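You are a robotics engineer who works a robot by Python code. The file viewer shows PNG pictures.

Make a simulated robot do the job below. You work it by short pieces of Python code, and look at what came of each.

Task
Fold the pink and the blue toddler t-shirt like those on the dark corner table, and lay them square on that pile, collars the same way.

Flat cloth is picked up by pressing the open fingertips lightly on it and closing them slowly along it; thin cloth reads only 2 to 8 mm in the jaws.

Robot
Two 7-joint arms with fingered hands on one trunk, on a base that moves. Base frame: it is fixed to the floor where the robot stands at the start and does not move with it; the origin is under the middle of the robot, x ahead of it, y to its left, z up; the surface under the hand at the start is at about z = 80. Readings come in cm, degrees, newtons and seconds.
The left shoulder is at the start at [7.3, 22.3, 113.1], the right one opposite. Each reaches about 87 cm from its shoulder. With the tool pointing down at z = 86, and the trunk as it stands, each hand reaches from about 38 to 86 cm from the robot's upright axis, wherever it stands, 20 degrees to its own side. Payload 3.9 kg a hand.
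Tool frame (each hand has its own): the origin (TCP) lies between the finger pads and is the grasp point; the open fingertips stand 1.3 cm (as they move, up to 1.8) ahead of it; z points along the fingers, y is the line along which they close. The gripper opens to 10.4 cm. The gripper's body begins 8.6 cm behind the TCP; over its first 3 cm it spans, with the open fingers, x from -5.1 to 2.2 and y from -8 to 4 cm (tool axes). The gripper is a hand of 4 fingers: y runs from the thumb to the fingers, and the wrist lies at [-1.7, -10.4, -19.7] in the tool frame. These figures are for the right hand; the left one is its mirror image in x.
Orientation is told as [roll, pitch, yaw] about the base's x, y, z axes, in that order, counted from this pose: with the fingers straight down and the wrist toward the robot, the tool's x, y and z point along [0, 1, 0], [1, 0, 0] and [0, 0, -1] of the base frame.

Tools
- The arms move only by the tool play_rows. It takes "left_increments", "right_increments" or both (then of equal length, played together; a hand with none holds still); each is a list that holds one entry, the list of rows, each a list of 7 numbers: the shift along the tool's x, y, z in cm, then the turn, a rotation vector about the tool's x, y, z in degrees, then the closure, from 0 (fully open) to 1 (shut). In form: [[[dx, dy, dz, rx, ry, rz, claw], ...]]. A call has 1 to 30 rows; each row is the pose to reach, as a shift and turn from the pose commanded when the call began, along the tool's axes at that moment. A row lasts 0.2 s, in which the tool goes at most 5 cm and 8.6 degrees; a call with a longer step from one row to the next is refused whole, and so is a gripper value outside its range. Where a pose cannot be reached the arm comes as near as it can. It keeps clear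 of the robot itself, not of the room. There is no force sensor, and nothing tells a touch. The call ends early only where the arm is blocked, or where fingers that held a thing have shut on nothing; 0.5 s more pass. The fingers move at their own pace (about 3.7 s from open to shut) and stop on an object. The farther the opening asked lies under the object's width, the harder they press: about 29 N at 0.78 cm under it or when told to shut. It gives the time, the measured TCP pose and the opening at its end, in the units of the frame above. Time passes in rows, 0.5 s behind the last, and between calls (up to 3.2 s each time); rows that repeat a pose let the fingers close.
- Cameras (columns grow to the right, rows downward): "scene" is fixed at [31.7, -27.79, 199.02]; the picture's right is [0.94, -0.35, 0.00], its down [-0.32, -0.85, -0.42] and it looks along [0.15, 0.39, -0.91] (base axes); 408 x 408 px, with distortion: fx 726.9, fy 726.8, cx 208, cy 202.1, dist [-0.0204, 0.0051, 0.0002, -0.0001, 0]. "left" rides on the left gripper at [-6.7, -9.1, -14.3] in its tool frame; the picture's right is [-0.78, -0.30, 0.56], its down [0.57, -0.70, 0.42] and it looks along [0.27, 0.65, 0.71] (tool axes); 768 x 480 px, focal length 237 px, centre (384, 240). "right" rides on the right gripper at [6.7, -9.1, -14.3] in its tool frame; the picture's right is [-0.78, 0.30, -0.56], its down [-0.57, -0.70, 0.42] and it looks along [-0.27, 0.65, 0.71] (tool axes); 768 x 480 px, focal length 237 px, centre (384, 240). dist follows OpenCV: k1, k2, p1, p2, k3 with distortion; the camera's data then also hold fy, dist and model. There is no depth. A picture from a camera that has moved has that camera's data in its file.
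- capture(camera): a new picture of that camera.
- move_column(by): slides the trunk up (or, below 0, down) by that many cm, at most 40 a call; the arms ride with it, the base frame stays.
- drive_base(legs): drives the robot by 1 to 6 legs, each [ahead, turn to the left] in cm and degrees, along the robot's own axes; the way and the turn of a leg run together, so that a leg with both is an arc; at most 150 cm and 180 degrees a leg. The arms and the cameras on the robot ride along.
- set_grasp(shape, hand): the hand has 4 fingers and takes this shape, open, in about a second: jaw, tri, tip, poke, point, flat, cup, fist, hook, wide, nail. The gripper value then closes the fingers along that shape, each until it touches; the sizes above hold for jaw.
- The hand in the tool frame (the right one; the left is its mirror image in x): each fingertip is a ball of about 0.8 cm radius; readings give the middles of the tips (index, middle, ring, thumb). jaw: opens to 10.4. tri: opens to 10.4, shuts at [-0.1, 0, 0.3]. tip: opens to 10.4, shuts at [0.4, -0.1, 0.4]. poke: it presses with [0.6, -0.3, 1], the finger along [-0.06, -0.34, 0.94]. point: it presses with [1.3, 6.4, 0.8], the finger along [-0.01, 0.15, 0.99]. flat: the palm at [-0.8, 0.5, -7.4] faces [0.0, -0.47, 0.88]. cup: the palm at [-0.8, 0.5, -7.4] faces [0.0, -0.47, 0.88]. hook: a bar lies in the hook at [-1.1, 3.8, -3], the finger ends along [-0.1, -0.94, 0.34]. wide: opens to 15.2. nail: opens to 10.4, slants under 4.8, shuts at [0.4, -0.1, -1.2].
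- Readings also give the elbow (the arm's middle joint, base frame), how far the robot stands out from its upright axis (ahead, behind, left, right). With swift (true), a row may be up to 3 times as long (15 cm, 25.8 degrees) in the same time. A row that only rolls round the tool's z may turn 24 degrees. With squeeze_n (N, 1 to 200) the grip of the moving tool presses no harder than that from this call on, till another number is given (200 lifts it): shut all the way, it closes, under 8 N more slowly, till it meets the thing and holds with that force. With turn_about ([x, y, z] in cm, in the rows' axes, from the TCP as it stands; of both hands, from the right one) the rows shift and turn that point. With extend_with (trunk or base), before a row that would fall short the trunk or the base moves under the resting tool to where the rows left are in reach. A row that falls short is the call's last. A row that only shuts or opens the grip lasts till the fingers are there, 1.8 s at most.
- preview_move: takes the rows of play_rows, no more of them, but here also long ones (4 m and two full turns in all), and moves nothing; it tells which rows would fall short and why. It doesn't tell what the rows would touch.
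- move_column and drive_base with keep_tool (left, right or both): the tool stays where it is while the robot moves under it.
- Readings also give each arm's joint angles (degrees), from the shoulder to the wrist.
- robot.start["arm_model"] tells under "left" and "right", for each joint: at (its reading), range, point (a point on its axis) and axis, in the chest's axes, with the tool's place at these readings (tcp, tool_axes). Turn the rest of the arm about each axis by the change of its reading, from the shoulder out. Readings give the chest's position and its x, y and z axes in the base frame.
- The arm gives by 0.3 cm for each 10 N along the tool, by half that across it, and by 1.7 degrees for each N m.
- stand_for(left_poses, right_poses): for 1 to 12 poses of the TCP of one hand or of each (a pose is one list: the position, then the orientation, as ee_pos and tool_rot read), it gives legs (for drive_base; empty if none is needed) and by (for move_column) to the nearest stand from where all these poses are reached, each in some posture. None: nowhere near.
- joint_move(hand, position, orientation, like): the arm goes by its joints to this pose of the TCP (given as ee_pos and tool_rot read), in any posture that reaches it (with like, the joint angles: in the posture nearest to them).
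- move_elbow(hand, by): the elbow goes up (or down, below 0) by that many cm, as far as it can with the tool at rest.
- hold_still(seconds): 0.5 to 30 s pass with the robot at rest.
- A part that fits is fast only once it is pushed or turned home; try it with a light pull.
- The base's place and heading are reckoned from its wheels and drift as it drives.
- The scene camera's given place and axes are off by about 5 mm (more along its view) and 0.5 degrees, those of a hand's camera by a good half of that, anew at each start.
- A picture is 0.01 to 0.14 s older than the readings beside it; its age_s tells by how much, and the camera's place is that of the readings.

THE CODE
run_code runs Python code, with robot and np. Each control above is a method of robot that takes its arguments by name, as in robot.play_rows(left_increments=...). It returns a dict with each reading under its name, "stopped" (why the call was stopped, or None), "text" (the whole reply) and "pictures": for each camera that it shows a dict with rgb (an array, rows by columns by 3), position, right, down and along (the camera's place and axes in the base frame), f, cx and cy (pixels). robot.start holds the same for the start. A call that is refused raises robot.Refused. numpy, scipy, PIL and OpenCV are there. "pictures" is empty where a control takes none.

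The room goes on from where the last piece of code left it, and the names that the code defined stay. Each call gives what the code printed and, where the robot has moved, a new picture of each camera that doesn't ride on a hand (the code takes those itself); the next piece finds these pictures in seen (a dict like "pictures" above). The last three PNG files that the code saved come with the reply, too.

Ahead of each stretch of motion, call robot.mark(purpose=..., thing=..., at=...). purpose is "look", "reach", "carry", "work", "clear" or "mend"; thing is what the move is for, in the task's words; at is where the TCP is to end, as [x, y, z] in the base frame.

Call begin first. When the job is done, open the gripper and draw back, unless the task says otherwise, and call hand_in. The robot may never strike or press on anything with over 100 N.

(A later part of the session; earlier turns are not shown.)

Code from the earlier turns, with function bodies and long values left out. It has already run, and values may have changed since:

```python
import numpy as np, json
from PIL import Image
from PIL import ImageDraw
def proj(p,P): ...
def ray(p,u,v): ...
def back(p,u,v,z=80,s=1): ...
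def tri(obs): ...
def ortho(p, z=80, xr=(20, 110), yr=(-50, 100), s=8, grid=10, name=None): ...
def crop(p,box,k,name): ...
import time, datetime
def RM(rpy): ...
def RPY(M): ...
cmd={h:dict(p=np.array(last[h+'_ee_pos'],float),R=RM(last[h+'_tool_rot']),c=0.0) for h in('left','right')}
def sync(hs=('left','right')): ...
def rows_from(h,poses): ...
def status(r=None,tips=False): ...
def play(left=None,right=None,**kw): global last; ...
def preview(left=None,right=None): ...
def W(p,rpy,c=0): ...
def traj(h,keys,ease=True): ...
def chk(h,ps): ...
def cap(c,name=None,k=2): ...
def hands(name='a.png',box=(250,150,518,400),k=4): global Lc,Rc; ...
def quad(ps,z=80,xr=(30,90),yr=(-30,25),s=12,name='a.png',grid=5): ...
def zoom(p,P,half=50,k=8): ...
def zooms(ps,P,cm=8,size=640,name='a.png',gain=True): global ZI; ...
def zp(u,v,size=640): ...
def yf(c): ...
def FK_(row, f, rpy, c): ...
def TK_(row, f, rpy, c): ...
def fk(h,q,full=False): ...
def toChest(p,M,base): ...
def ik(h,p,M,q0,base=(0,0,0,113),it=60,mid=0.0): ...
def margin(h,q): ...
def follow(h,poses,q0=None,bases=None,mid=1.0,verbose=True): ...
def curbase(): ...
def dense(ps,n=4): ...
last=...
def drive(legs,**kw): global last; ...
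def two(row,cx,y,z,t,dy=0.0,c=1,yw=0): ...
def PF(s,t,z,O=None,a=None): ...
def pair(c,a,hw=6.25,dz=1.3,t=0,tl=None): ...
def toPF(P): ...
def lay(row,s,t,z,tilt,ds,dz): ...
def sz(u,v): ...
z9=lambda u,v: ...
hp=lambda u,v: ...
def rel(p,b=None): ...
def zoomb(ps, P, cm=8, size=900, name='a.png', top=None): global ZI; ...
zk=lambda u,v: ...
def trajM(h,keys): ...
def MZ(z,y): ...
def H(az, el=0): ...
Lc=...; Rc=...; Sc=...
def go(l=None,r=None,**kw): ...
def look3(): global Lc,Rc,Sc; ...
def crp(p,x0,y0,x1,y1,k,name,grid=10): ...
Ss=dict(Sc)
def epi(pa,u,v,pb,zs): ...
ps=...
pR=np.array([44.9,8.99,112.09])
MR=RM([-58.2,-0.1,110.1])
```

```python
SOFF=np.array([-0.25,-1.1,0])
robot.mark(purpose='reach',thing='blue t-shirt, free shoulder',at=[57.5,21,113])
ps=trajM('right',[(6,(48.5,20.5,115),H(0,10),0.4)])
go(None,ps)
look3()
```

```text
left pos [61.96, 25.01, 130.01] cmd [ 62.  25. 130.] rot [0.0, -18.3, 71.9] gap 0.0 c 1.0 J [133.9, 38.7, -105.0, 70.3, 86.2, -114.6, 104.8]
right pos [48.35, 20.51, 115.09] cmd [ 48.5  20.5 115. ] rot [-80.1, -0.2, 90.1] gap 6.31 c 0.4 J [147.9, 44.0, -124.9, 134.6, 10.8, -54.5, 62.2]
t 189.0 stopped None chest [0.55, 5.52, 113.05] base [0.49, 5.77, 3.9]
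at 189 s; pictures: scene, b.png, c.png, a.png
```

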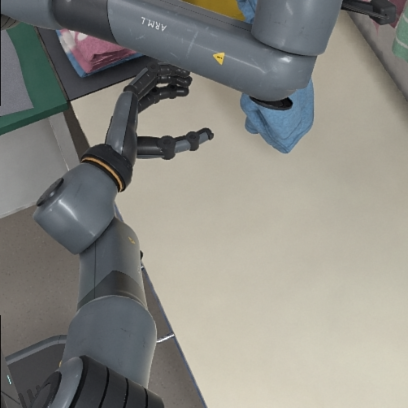

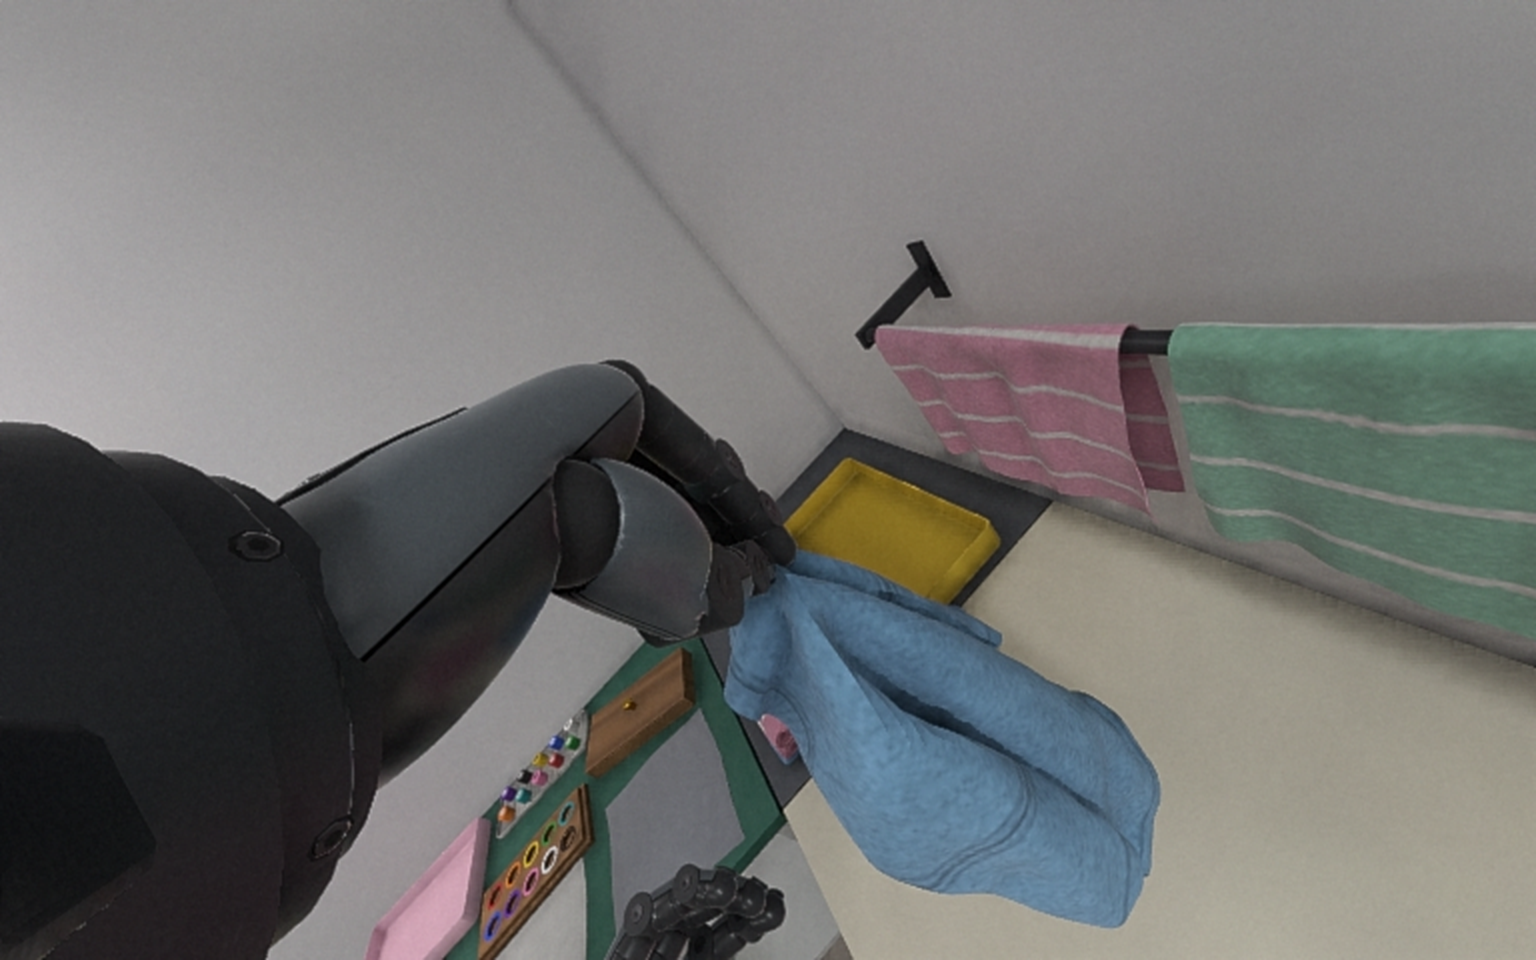

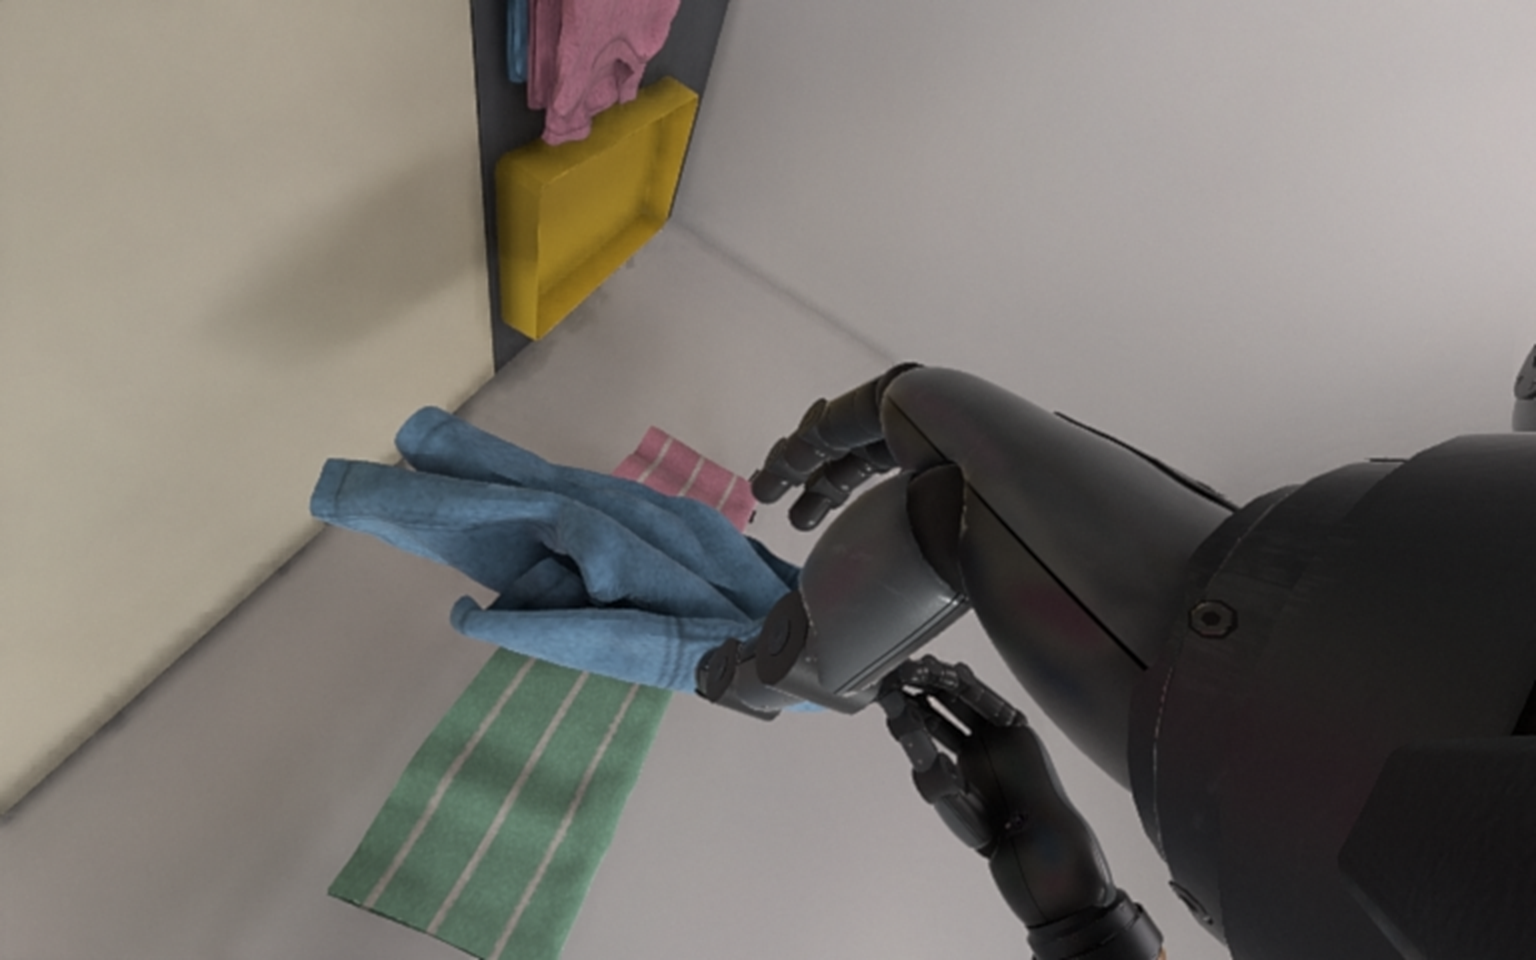

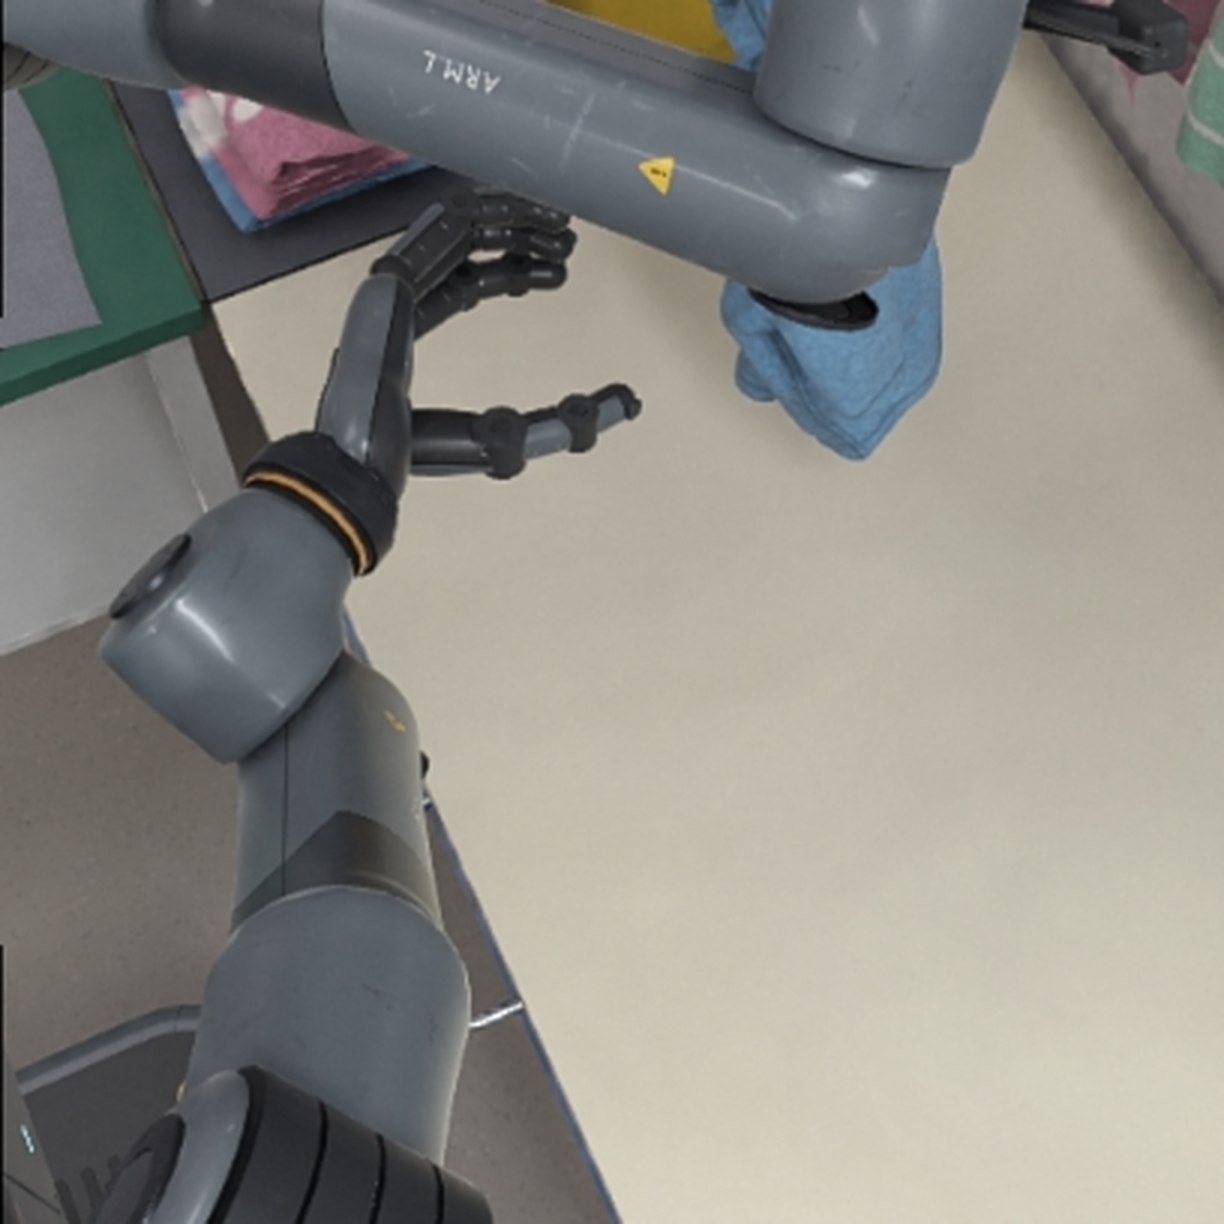

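```python
crp(Rc,215,225,410,365,7,'a.png')
crp(Lc,400,350,600,475,6,'b.png')
def epi2(pa,u,v,pb,xs):
    o_=np.array(pa['position']); d_=ray(pa,u,v)
    d_=np.array(d_[1] if isinstance(d_,tuple) else d_)
    out=[]
    for x_ in xs:
        P_=o_+d_*(x_-o_[0])/d_[0]; out.append((np.round(P_,1).tolist(),np.round(proj(pb,P_),0).tolist()))
    return out
for nm_,(u_,v_) in dict(seamedge=(340,309),seammid=(338,325),seamout=(333,343),tip=(231,299),tip2=(228,312),edge=(300,305),edgeup=(375,311),flap=(300,298)).items():
    print(nm_,epi2(Rc,u_,v_,Lc,(54,55,56,57,58,59,60,61,62)))
```

```text
seamedge [([54.0, 19.7, 113.5], [459.0, 480.0]), ([55.0, 20.1, 113.6], [464.0, 466.0]), ([56.0, 20.5, 113.7], [468.0, 453.0]), ([57.0, 20.9, 113.9], [472.0, 440.0]), ([58.0, 21.3, 114.0], [476.0, 427.0]), ([59.0, 21.7, 114.1], [480.0, 415.0]), ([60.0, 22.1, 114.2], [484.0, 403.0]), ([61.0, 22.5, 114.4], [488.0, 392.0]), ([62.0, 22.9, 114.5], [491.0, 380.0])]
seammid [([54.0, 18.3, 113.9], [467.0, 499.0]), ([55.0, 18.7, 114.1], [472.0, 485.0]), ([56.0, 19.0, 114.2], [477.0, 471.0]), ([57.0, 19.3, 114.4], [481.0, 458.0]), ([58.0, 19.7, 114.5], [486.0, 445.0]), ([59.0, 20.0, 114.6], [491.0, 432.0]), ([60.0, 20.4, 114.8], [495.0, 420.0]), ([61.0, 20.7, 114.9], [499.0, 407.0]), ([62.0, 21.0, 115.1], [504.0, 396.0])]
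seamout [([54.0, 16.8, 114.2], [478.0, 524.0]), ([55.0, 17.1, 114.3], [484.0, 510.0]), ([56.0, 17.4, 114.5], [490.0, 496.0]), ([57.0, 17.6, 114.6], [495.0, 482.0]), ([58.0, 17.9, 114.8], [501.0, 469.0]), ([59.0, 18.2, 114.9], [506.0, 455.0]), ([60.0, 18.4, 115.1], [511.0, 442.0]), ([61.0, 18.7, 115.2], [517.0, 430.0]), ([62.0, 19.0, 115.4], [522.0, 417.0])]
tip [([54.0, 16.5, 105.5], [521.0, 534.0]), ([55.0, 16.8, 105.3], [527.0, 523.0]), ([56.0, 17.0, 105.0], [533.0, 512.0]), ([57.0, 17.3, 104.8], [539.0, 501.0]), ([58.0, 17.5, 104.5], [545.0, 490.0]), ([59.0, 17.8, 104.2], [550.0, 480.0]), ([60.0, 18.0, 104.0], [555.0, 471.0]), ([61.0, 18.3, 103.7], [560.0, 461.0]), ([62.0, 18.5, 103.5], [565.0, 452.0])]
tip2 [([54.0, 15.6, 106.0], [528.0, 548.0]), ([55.0, 15.8, 105.7], [535.0, 537.0]), ([56.0, 16.0, 105.5], [541.0, 526.0]), ([57.0, 16.3, 105.3], [547.0, 515.0]), ([58.0, 16.5, 105.0], [554.0, 504.0]), ([59.0, 16.7, 104.8], [560.0, 494.0]), ([60.0, 16.9, 104.5], [565.0, 484.0]), ([61.0, 17.1, 104.3], [571.0, 474.0]), ([62.0, 17.3, 104.1], [576.0, 465.0])]
edge [([54.0, 18.4, 110.3], [485.0, 502.0]), ([55.0, 18.8, 110.2], [490.0, 489.0]), ([56.0, 19.1, 110.2], [495.0, 477.0]), ([57.0, 19.4, 110.2], [500.0, 465.0]), ([58.0, 19.8, 110.1], [504.0, 453.0]), ([59.0, 20.1, 110.1], [509.0, 442.0]), ([60.0, 20.5, 110.1], [513.0, 431.0]), ([61.0, 20.8, 110.0], [518.0, 420.0]), ([62.0, 21.2, 110.0], [522.0, 410.0])]
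edgeup [([54.0, 21.0, 116.6], [432.0, 456.0]), ([55.0, 21.5, 116.9], [436.0, 441.0]), ([56.0, 22.0, 117.2], [439.0, 427.0]), ([57.0, 22.4, 117.5], [443.0, 413.0]), ([58.0, 22.9, 117.7], [446.0, 399.0]), ([59.0, 23.4, 118.0], [449.0, 386.0]), ([60.0, 23.8, 118.3], [452.0, 373.0]), ([61.0, 24.3, 118.6], [455.0, 361.0]), ([62.0, 24.8, 118.8], [458.0, 348.0])]
flap [([54.0, 18.9, 110.0], [482.0, 495.0]), ([55.0, 19.3, 109.9], [487.0, 482.0]), ([56.0, 19.7, 109.9], [492.0, 470.0]), ([57.0, 20.1, 109.8], [496.0, 458.0]), ([58.0, 20.4, 109.8], [501.0, 447.0]), ([59.0, 20.8, 109.7], [505.0, 436.0]), ([60.0, 21.2, 109.7], [509.0, 425.0]), ([61.0, 21.5, 109.6], [513.0, 415.0]), ([62.0, 21.9, 109.6], [517.0, 404.0])]
at 189 s; pictures: a.png, b.png
```

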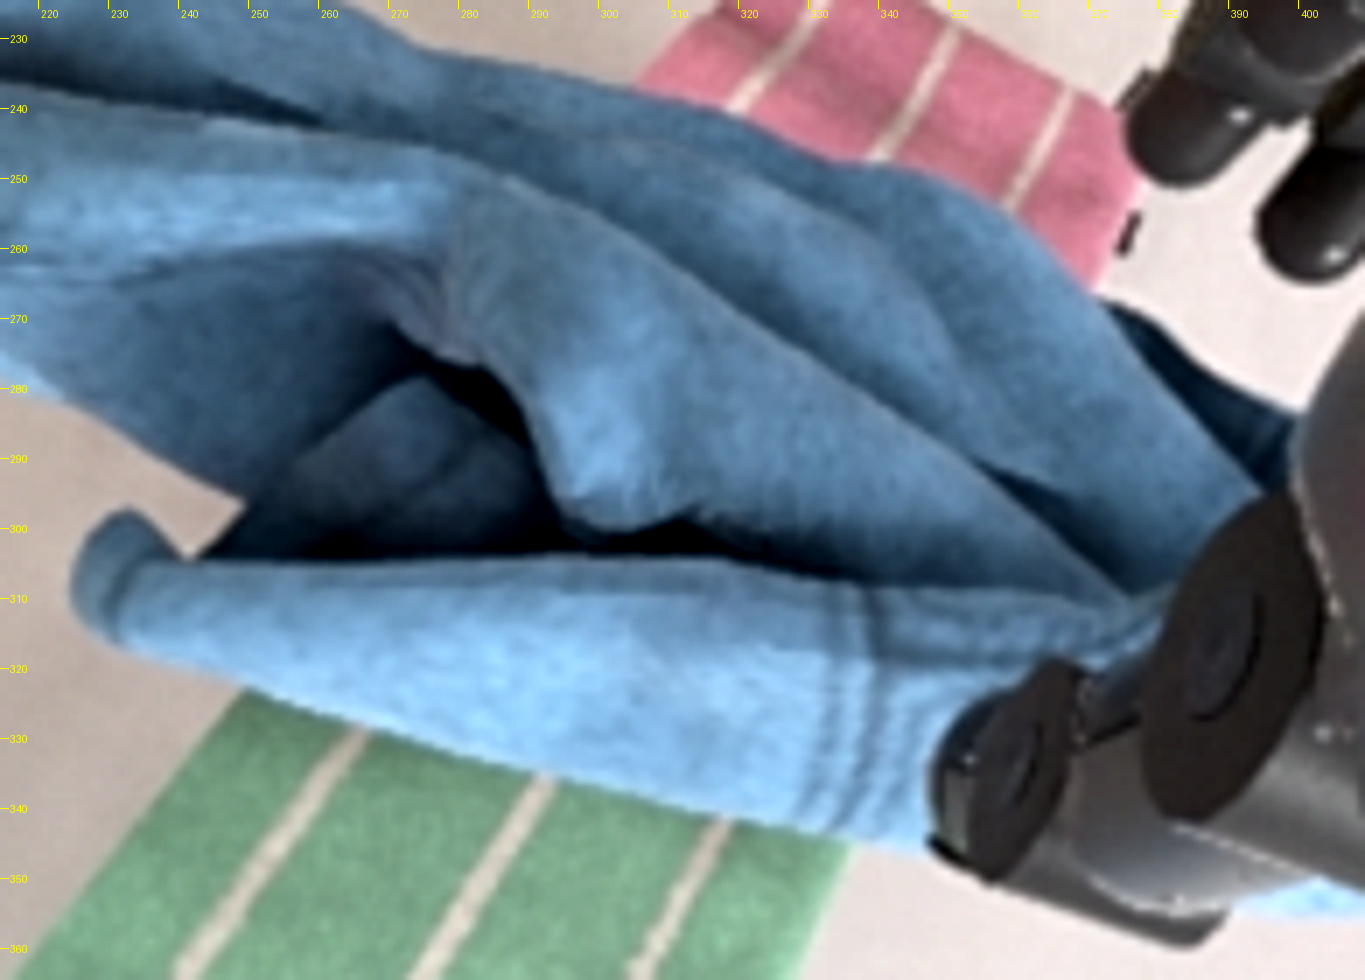

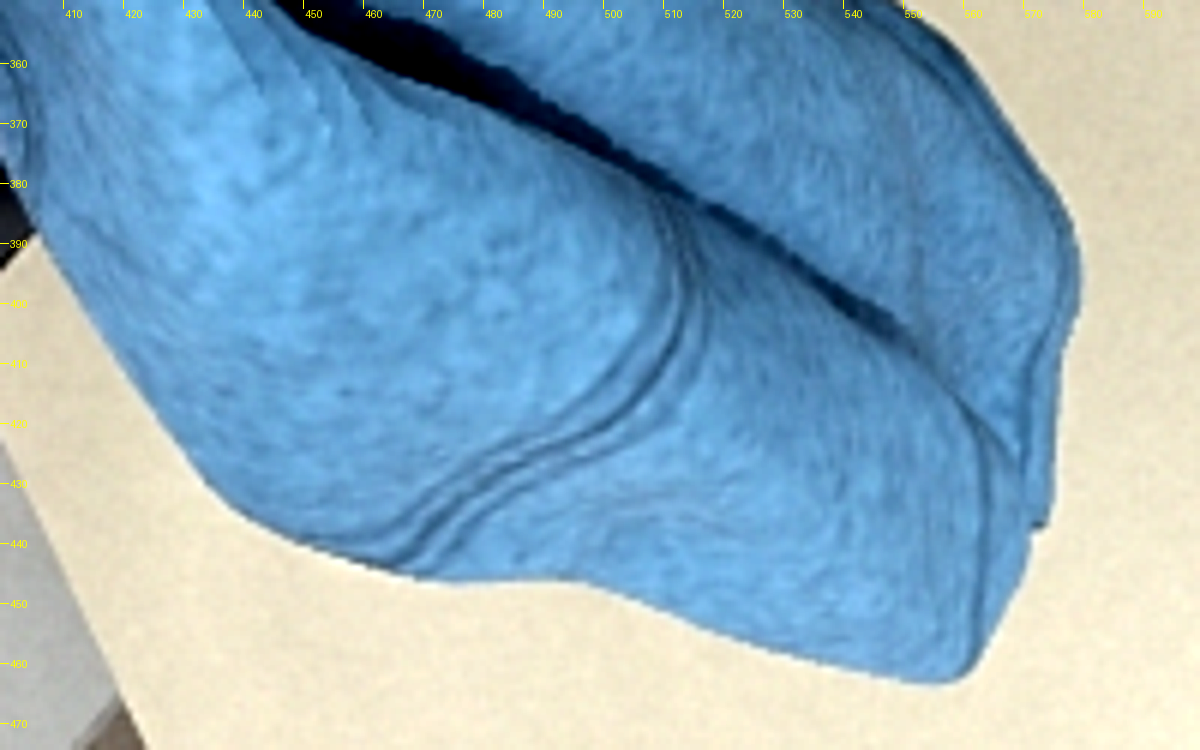

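```python
print([k for k in last.keys()])
def tips(h):
    p_=np.array(last[h+'_ee_pos']); M_=RM(last[h+'_tool_rot'])
    return [p_+M_@np.array(f_) for f_ in last[h+'_fingertips']]
def overlay(p,pts,box,k,name):
    x0,y0,x1,y1=box
    a=np.array(Image.fromarray(p['rgb']).crop(box).resize(((x1-x0)*k,(y1-y0)*k),Image.BICUBIC)).astype(float)
    a=Image.fromarray((255*(a/255)**0.6).astype(np.uint8)); d=ImageDraw.Draw(a)
    for P_ in pts:
        u_,v_=proj(p,np.array(P_)); rr=0.8*p['f']/np.dot(np.array(P_)-p['position'],p['along'])*k
        X_,Y_=(u_-x0+.5)*k,(v_-y0+.5)*k; d.ellipse([X_-rr,Y_-rr,X_+rr,Y_+rr],outline=(255,0,0))
    a.save(name)
overlay(Lc,tips('right')+tips('left'),(300,250,450,480),5,'a.png')
overlay(Rc,tips('right')+tips('left'),(330,220,520,400),6,'b.png')
```

```text
['stopped', 'text', 'clock', 'left_ee_pos', 'left_tool_rot', 'left_finger_gap', 'left_shape', 'left_fingertips', 'left_joint angles', 'left_elbow', 'right_ee_pos', 'right_tool_rot', 'right_finger_gap', 'right_shape', 'right_fingertips', 'right_joint angles', 'right_elbow', "right joints allow a turn about the tool's z of", 'trunk travel left (down, up)', 'robot x, y, heading', 'stands out', 'chest position', 'chest axes', 'pictures']
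at 189 s; pictures: a.png, b.png
```

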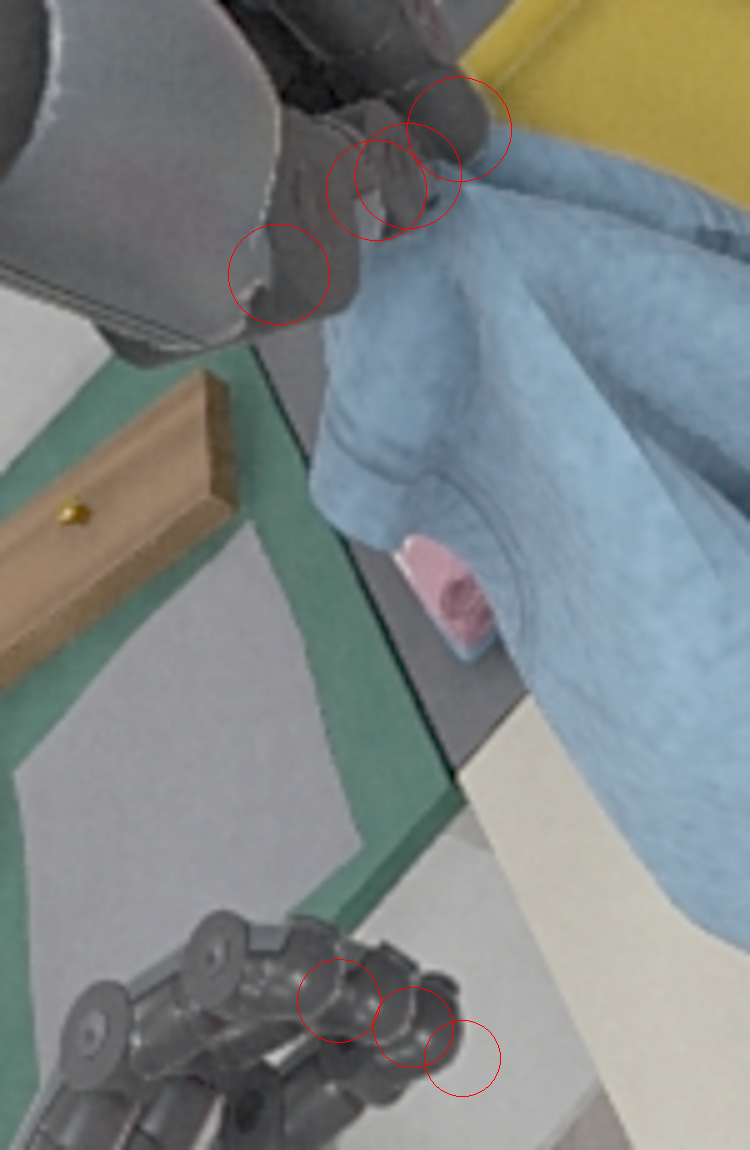

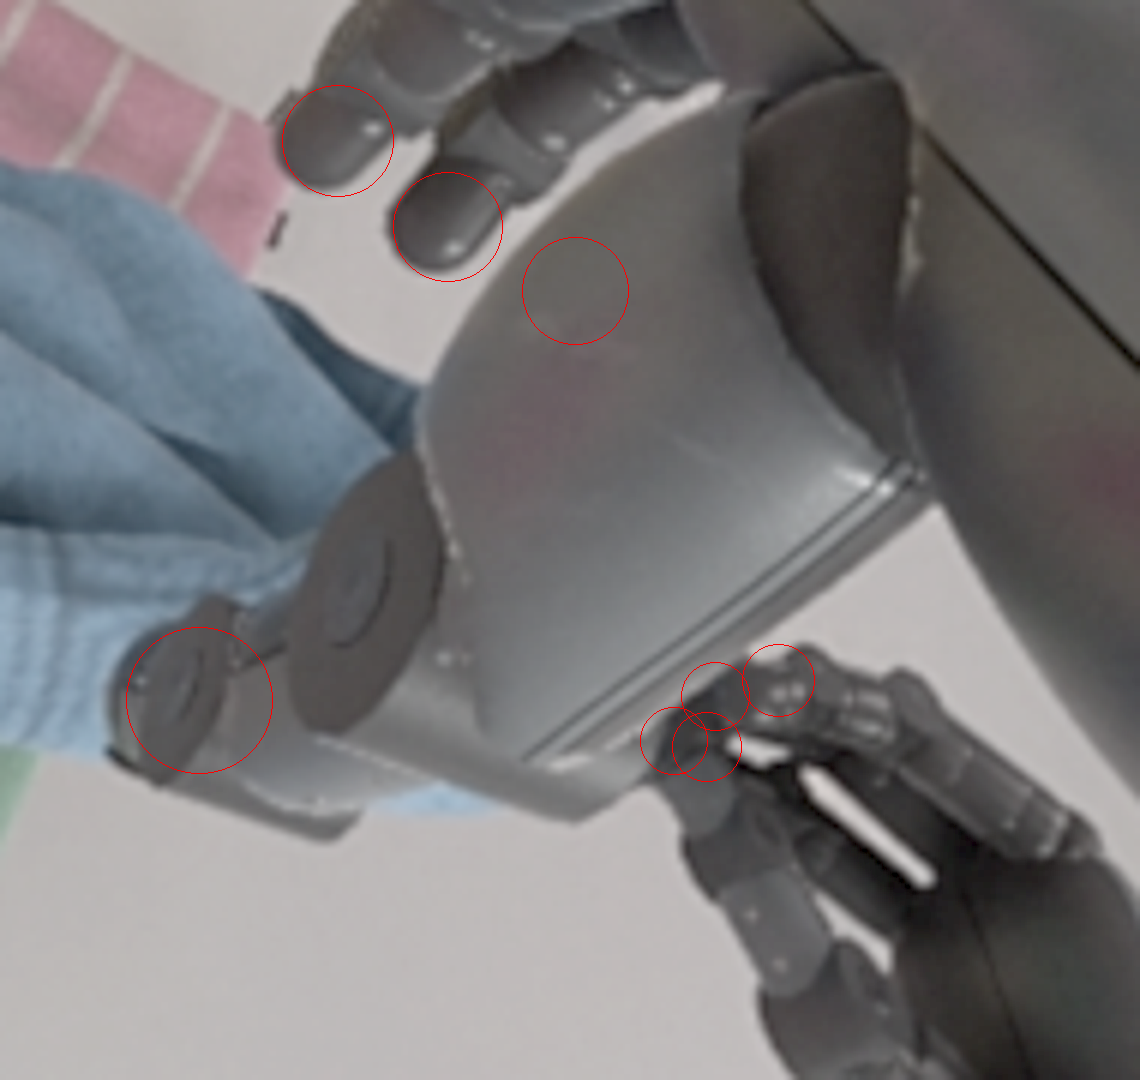

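```python
print(yf(0.55),yf(0.6))
robot.mark(purpose='reach',thing='blue t-shirt, free shoulder',at=[59.2,18.7,111.9])
ps=trajM('right',[(4,(54.2,19.2,111.9),H(-5,-2),0.58),(8,(59.2,18.7,111.9),H(-5,-3),0.58)])
print(chk('right',ps)); follow('right',ps[-1:]); print(preview(None,ps))
```

```text
3.1449999999999996 2.89
(np.float64(2.2), np.float64(4.44))
right [ 59.2  18.7 111.9] [-93.   0.  85.] J [ 112.   45. -112.  118.  -10.  -64.   41.] err 0.0 0.0 elb z 128
every row is in reach
right fingertips at the last pose, as now bent (base frame): [[59.9, 22.5, 111.0], [59.8, 22.5, 113.1], [59.3, 22.7, 115.3], [59.0, 14.8, 112.0]]
at 189 s; pictures: scene
```

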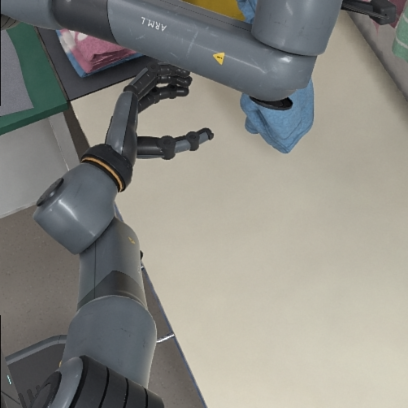

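```python
go(None,ps)
look3()
crp(Rc,270,200,450,360,6,'a.png')
```

```text
left pos [61.96, 25.02, 130.01] cmd [ 62.  25. 130.] rot [0.0, -18.3, 71.9] gap 0.0 c 1.0 J [133.9, 38.6, -105.0, 70.1, 86.2, -114.6, 104.6]
right pos [59.13, 18.73, 111.99] cmd [ 59.2  18.7 111.9] rot [-92.9, -0.1, 85.1] gap 4.28 c 0.58 J [131.2, 37.7, -129.5, 118.0, -5.8, -63.7, 59.7]
t 191.9 stopped None chest [0.52, 5.52, 112.97] base [0.49, 5.77, 3.9]
at 192 s; pictures: scene, b.png, c.png, a.png
```

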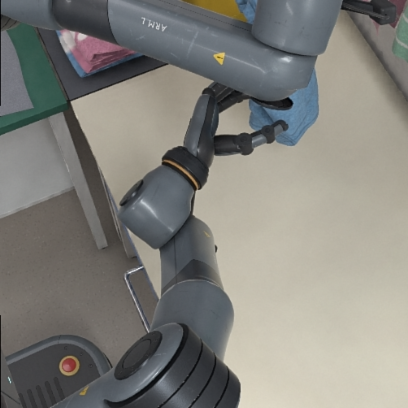

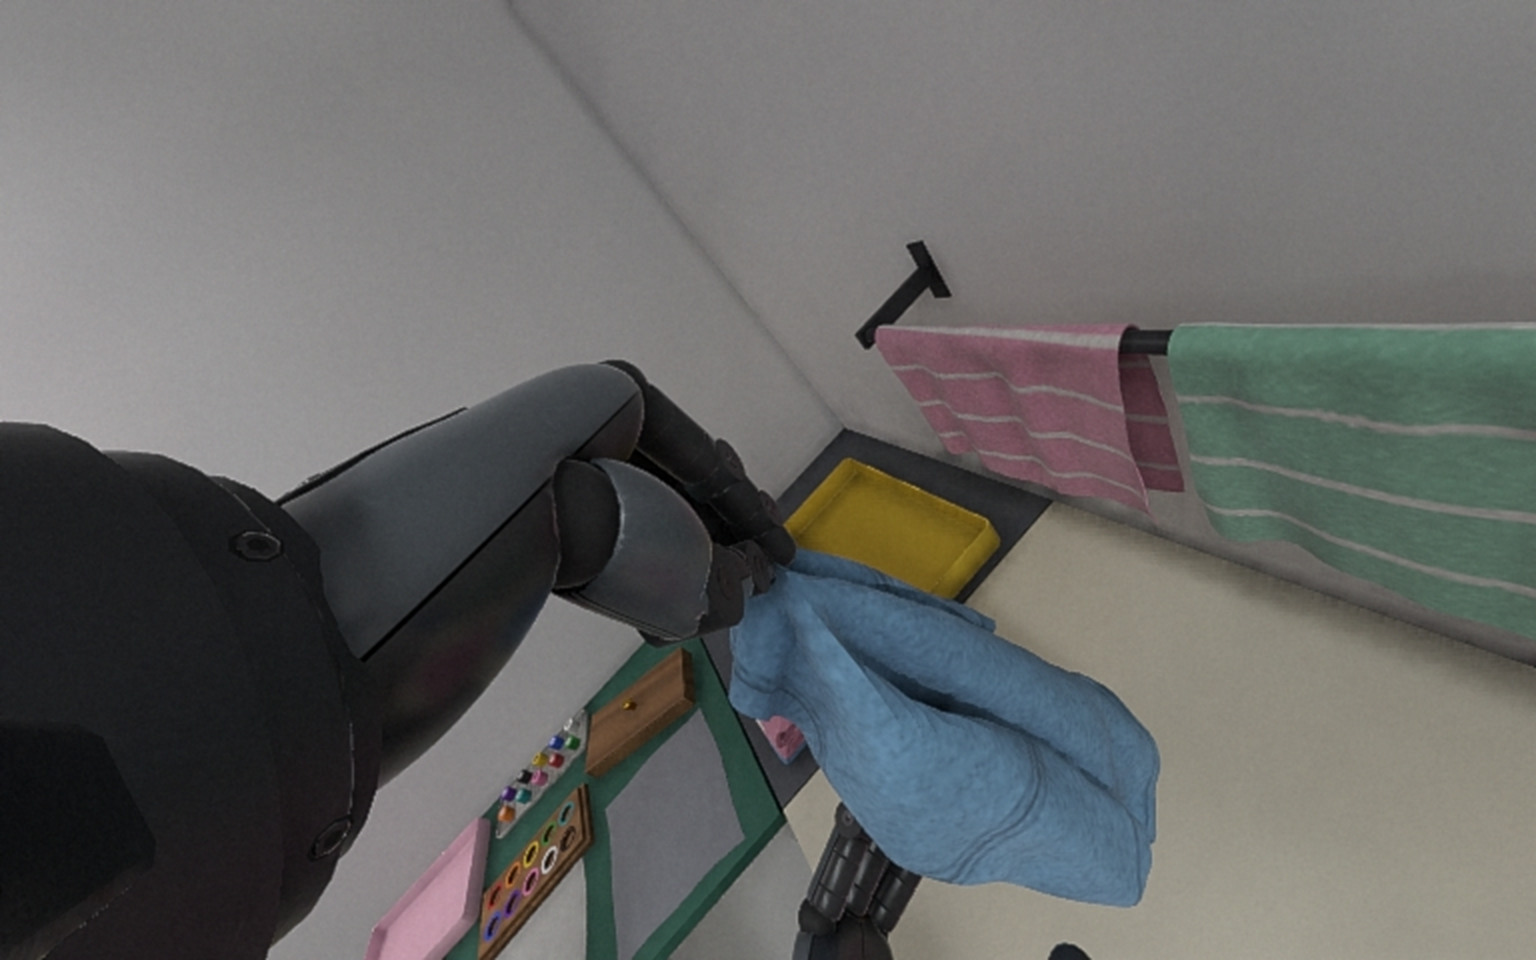

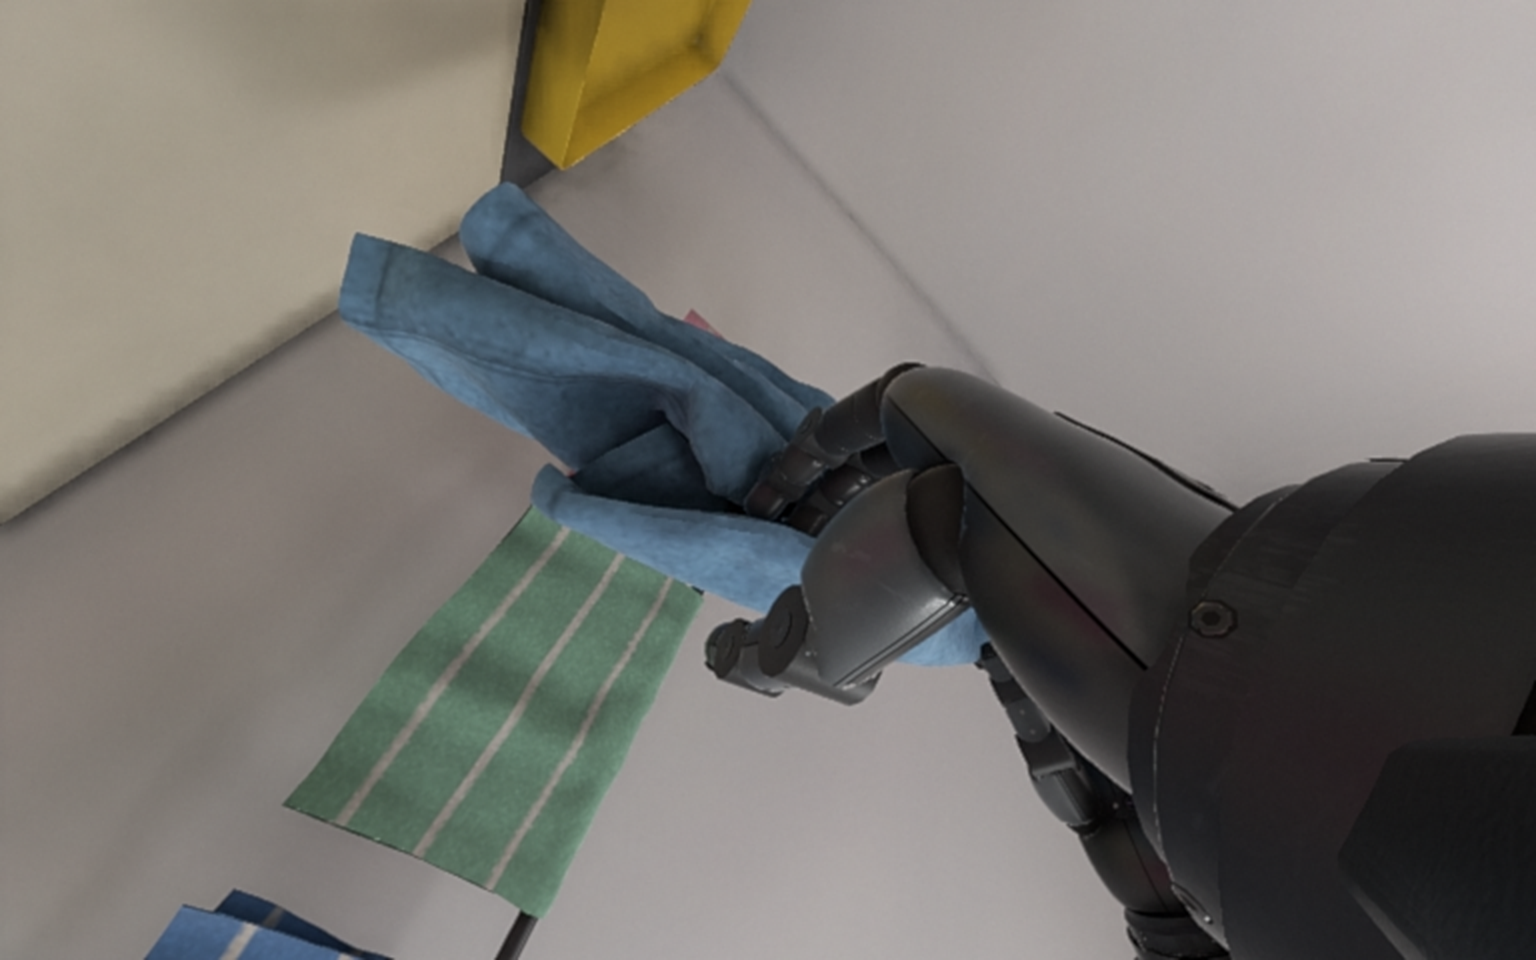

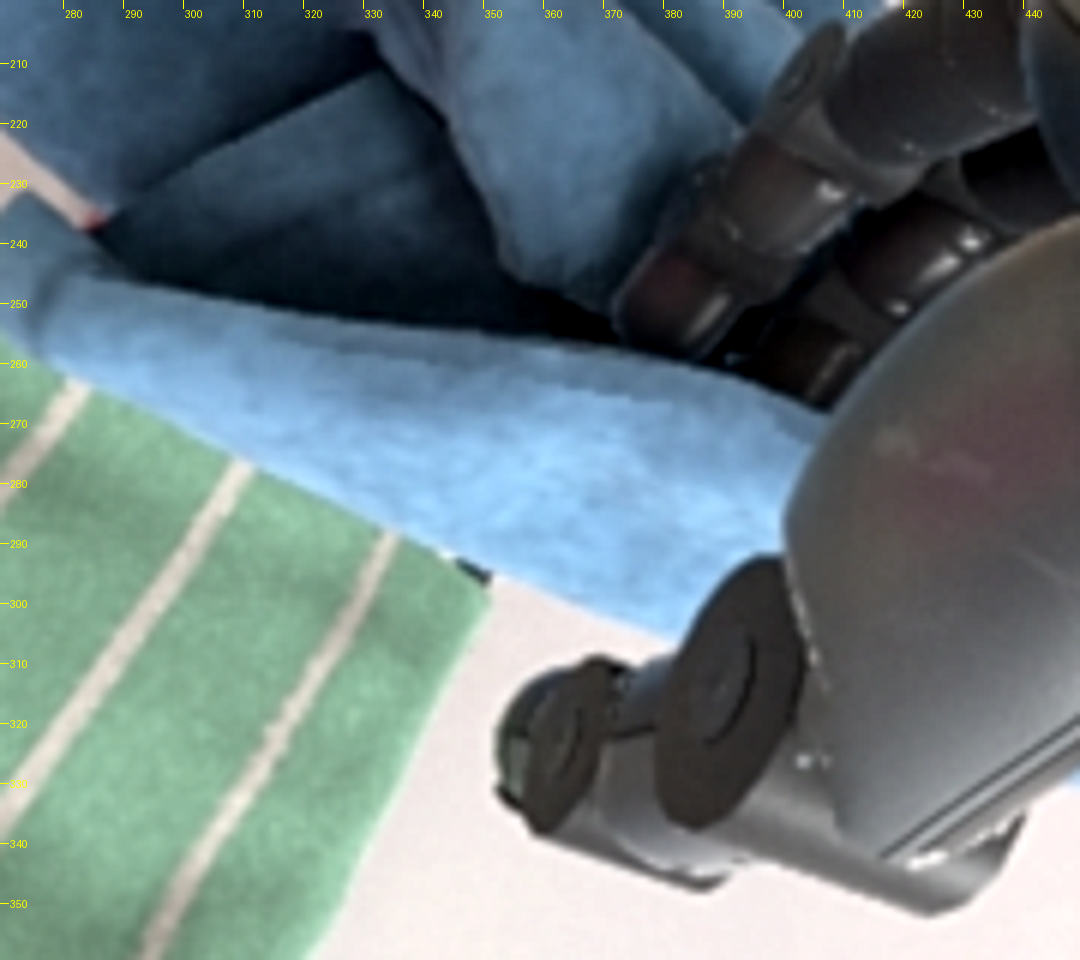

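```python
Lq=dict(Lc); Lq['cx']=Lc['cx']-7; Lq['cy']=Lc['cy']-4
overlay(Lq,tips('right'),(390,360,600,480),6,'a.png')
for P_ in tips('right'): print(np.round(P_,1),np.round(proj(Lq,P_)))
for nm_,(u_,v_) in dict(e1=(350,255),e2=(380,259),e3=(400,266),s1=(350,262),s2=(380,268),tip=(273,233)).items():
    print(nm_,epi2(Rc,u_,v_,Lq,(56,57,58,59,60,61,62,63)))
```

```text
[ 59.9  21.6 111.1] [493. 415.]
[ 59.6  21.6 113. ] [483. 411.]
[ 59.2  21.7 115.1] [470. 407.]
[ 59.2  15.6 112. ] [542. 495.]
e1 [([56.0, 17.4, 107.7], [513.0, 501.0]), ([57.0, 17.9, 108.0], [515.0, 485.0]), ([58.0, 18.5, 108.2], [516.0, 469.0]), ([59.0, 19.1, 108.5], [517.0, 454.0]), ([60.0, 19.7, 108.8], [518.0, 439.0]), ([61.0, 20.2, 109.0], [519.0, 425.0]), ([62.0, 20.8, 109.3], [520.0, 412.0]), ([63.0, 21.4, 109.6], [521.0, 399.0])]
e2 [([56.0, 18.4, 109.5], [497.0, 484.0]), ([57.0, 19.0, 109.9], [497.0, 467.0]), ([58.0, 19.7, 110.3], [497.0, 451.0]), ([59.0, 20.4, 110.8], [498.0, 435.0]), ([60.0, 21.0, 111.2], [498.0, 419.0]), ([61.0, 21.7, 111.6], [498.0, 404.0]), ([62.0, 22.3, 112.0], [498.0, 390.0]), ([63.0, 23.0, 112.5], [498.0, 376.0])]
e3 [([56.0, 18.9, 111.0], [486.0, 475.0]), ([57.0, 19.6, 111.5], [486.0, 457.0]), ([58.0, 20.3, 112.1], [485.0, 440.0]), ([59.0, 21.0, 112.6], [485.0, 423.0]), ([60.0, 21.7, 113.2], [484.0, 407.0]), ([61.0, 22.4, 113.7], [484.0, 391.0]), ([62.0, 23.1, 114.3], [483.0, 376.0]), ([63.0, 23.8, 114.8], [483.0, 361.0])]
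s1 [([56.0, 17.0, 107.9], [516.0, 506.0]), ([57.0, 17.5, 108.2], [518.0, 490.0]), ([58.0, 18.1, 108.5], [519.0, 474.0]), ([59.0, 18.6, 108.7], [520.0, 459.0]), ([60.0, 19.2, 109.0], [522.0, 444.0]), ([61.0, 19.7, 109.3], [523.0, 430.0]), ([62.0, 20.3, 109.6], [524.0, 416.0]), ([63.0, 20.8, 109.9], [525.0, 403.0])]
s2 [([56.0, 17.9, 109.7], [501.0, 491.0]), ([57.0, 18.5, 110.2], [501.0, 474.0]), ([58.0, 19.1, 110.6], [502.0, 457.0]), ([59.0, 19.7, 111.1], [502.0, 441.0]), ([60.0, 20.3, 111.5], [502.0, 426.0]), ([61.0, 20.9, 112.0], [503.0, 410.0]), ([62.0, 21.5, 112.4], [503.0, 396.0]), ([63.0, 22.2, 112.9], [503.0, 381.0])]
tip [([56.0, 15.9, 103.8], [542.0, 526.0]), ([57.0, 16.3, 103.7], [545.0, 512.0]), ([58.0, 16.7, 103.7], [548.0, 498.0]), ([59.0, 17.2, 103.6], [551.0, 485.0]), ([60.0, 17.6, 103.6], [553.0, 472.0]), ([61.0, 18.1, 103.5], [556.0, 460.0]), ([62.0, 18.5, 103.4], [559.0, 449.0]), ([63.0, 19.0, 103.4], [561.0, 437.0])]
at 192 s; pictures: a.png
```

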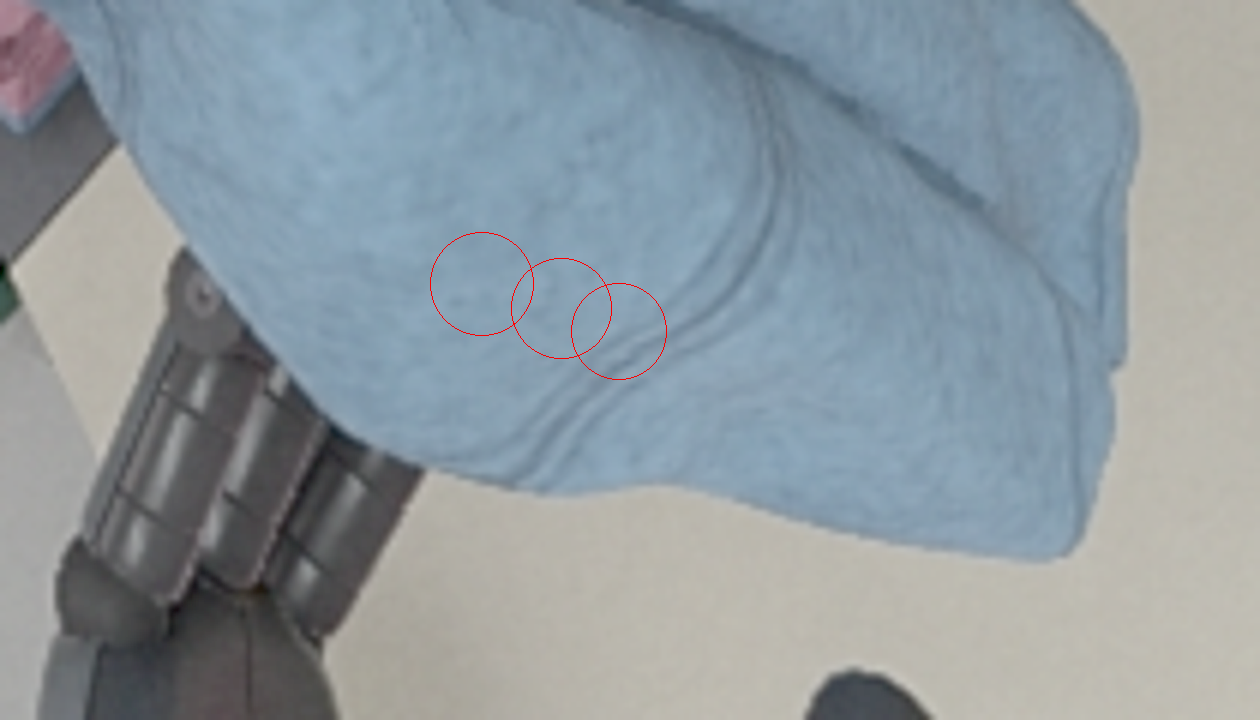

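```python
robot.mark(purpose='reach',thing='blue t-shirt, free shoulder',at=[60.0,19.9,112.0])
ps=trajM('right',[(3,(59.9,19.2,112.0),H(-5,-3),0.74),(8,(60.0,19.9,112.0),H(-5,-3),1.0),(10,(60.0,19.9,112.0),H(-5,-3),1.0)])
go(None,ps)
look3()
print(last['right_fingertips'])
```

```text
left pos [61.96, 25.04, 130.01] cmd [ 62.  25. 130.] rot [0.0, -18.3, 71.9] gap 0.0 c 1.0 J [133.9, 38.6, -105.0, 70.1, 86.2, -114.6, 104.6]
right pos [59.82, 19.89, 112.06] cmd [ 60.   19.9 112. ] rot [-93.0, 0.0, 85.1] gap 0.0 c 1.0 J [130.4, 35.9, -128.4, 115.3, -4.7, -62.7, 59.2]
t 195.1 stopped None chest [0.52, 5.53, 112.97] base [0.49, 5.77, 3.9]
[[0.74, 0.32, 0.47], [-1.14, 0.48, 0.48], [-2.9, 0.01, 0.0], [-0.13, -0.86, 0.42]]
at 195 s; pictures: scene, b.png, c.png, a.png
```

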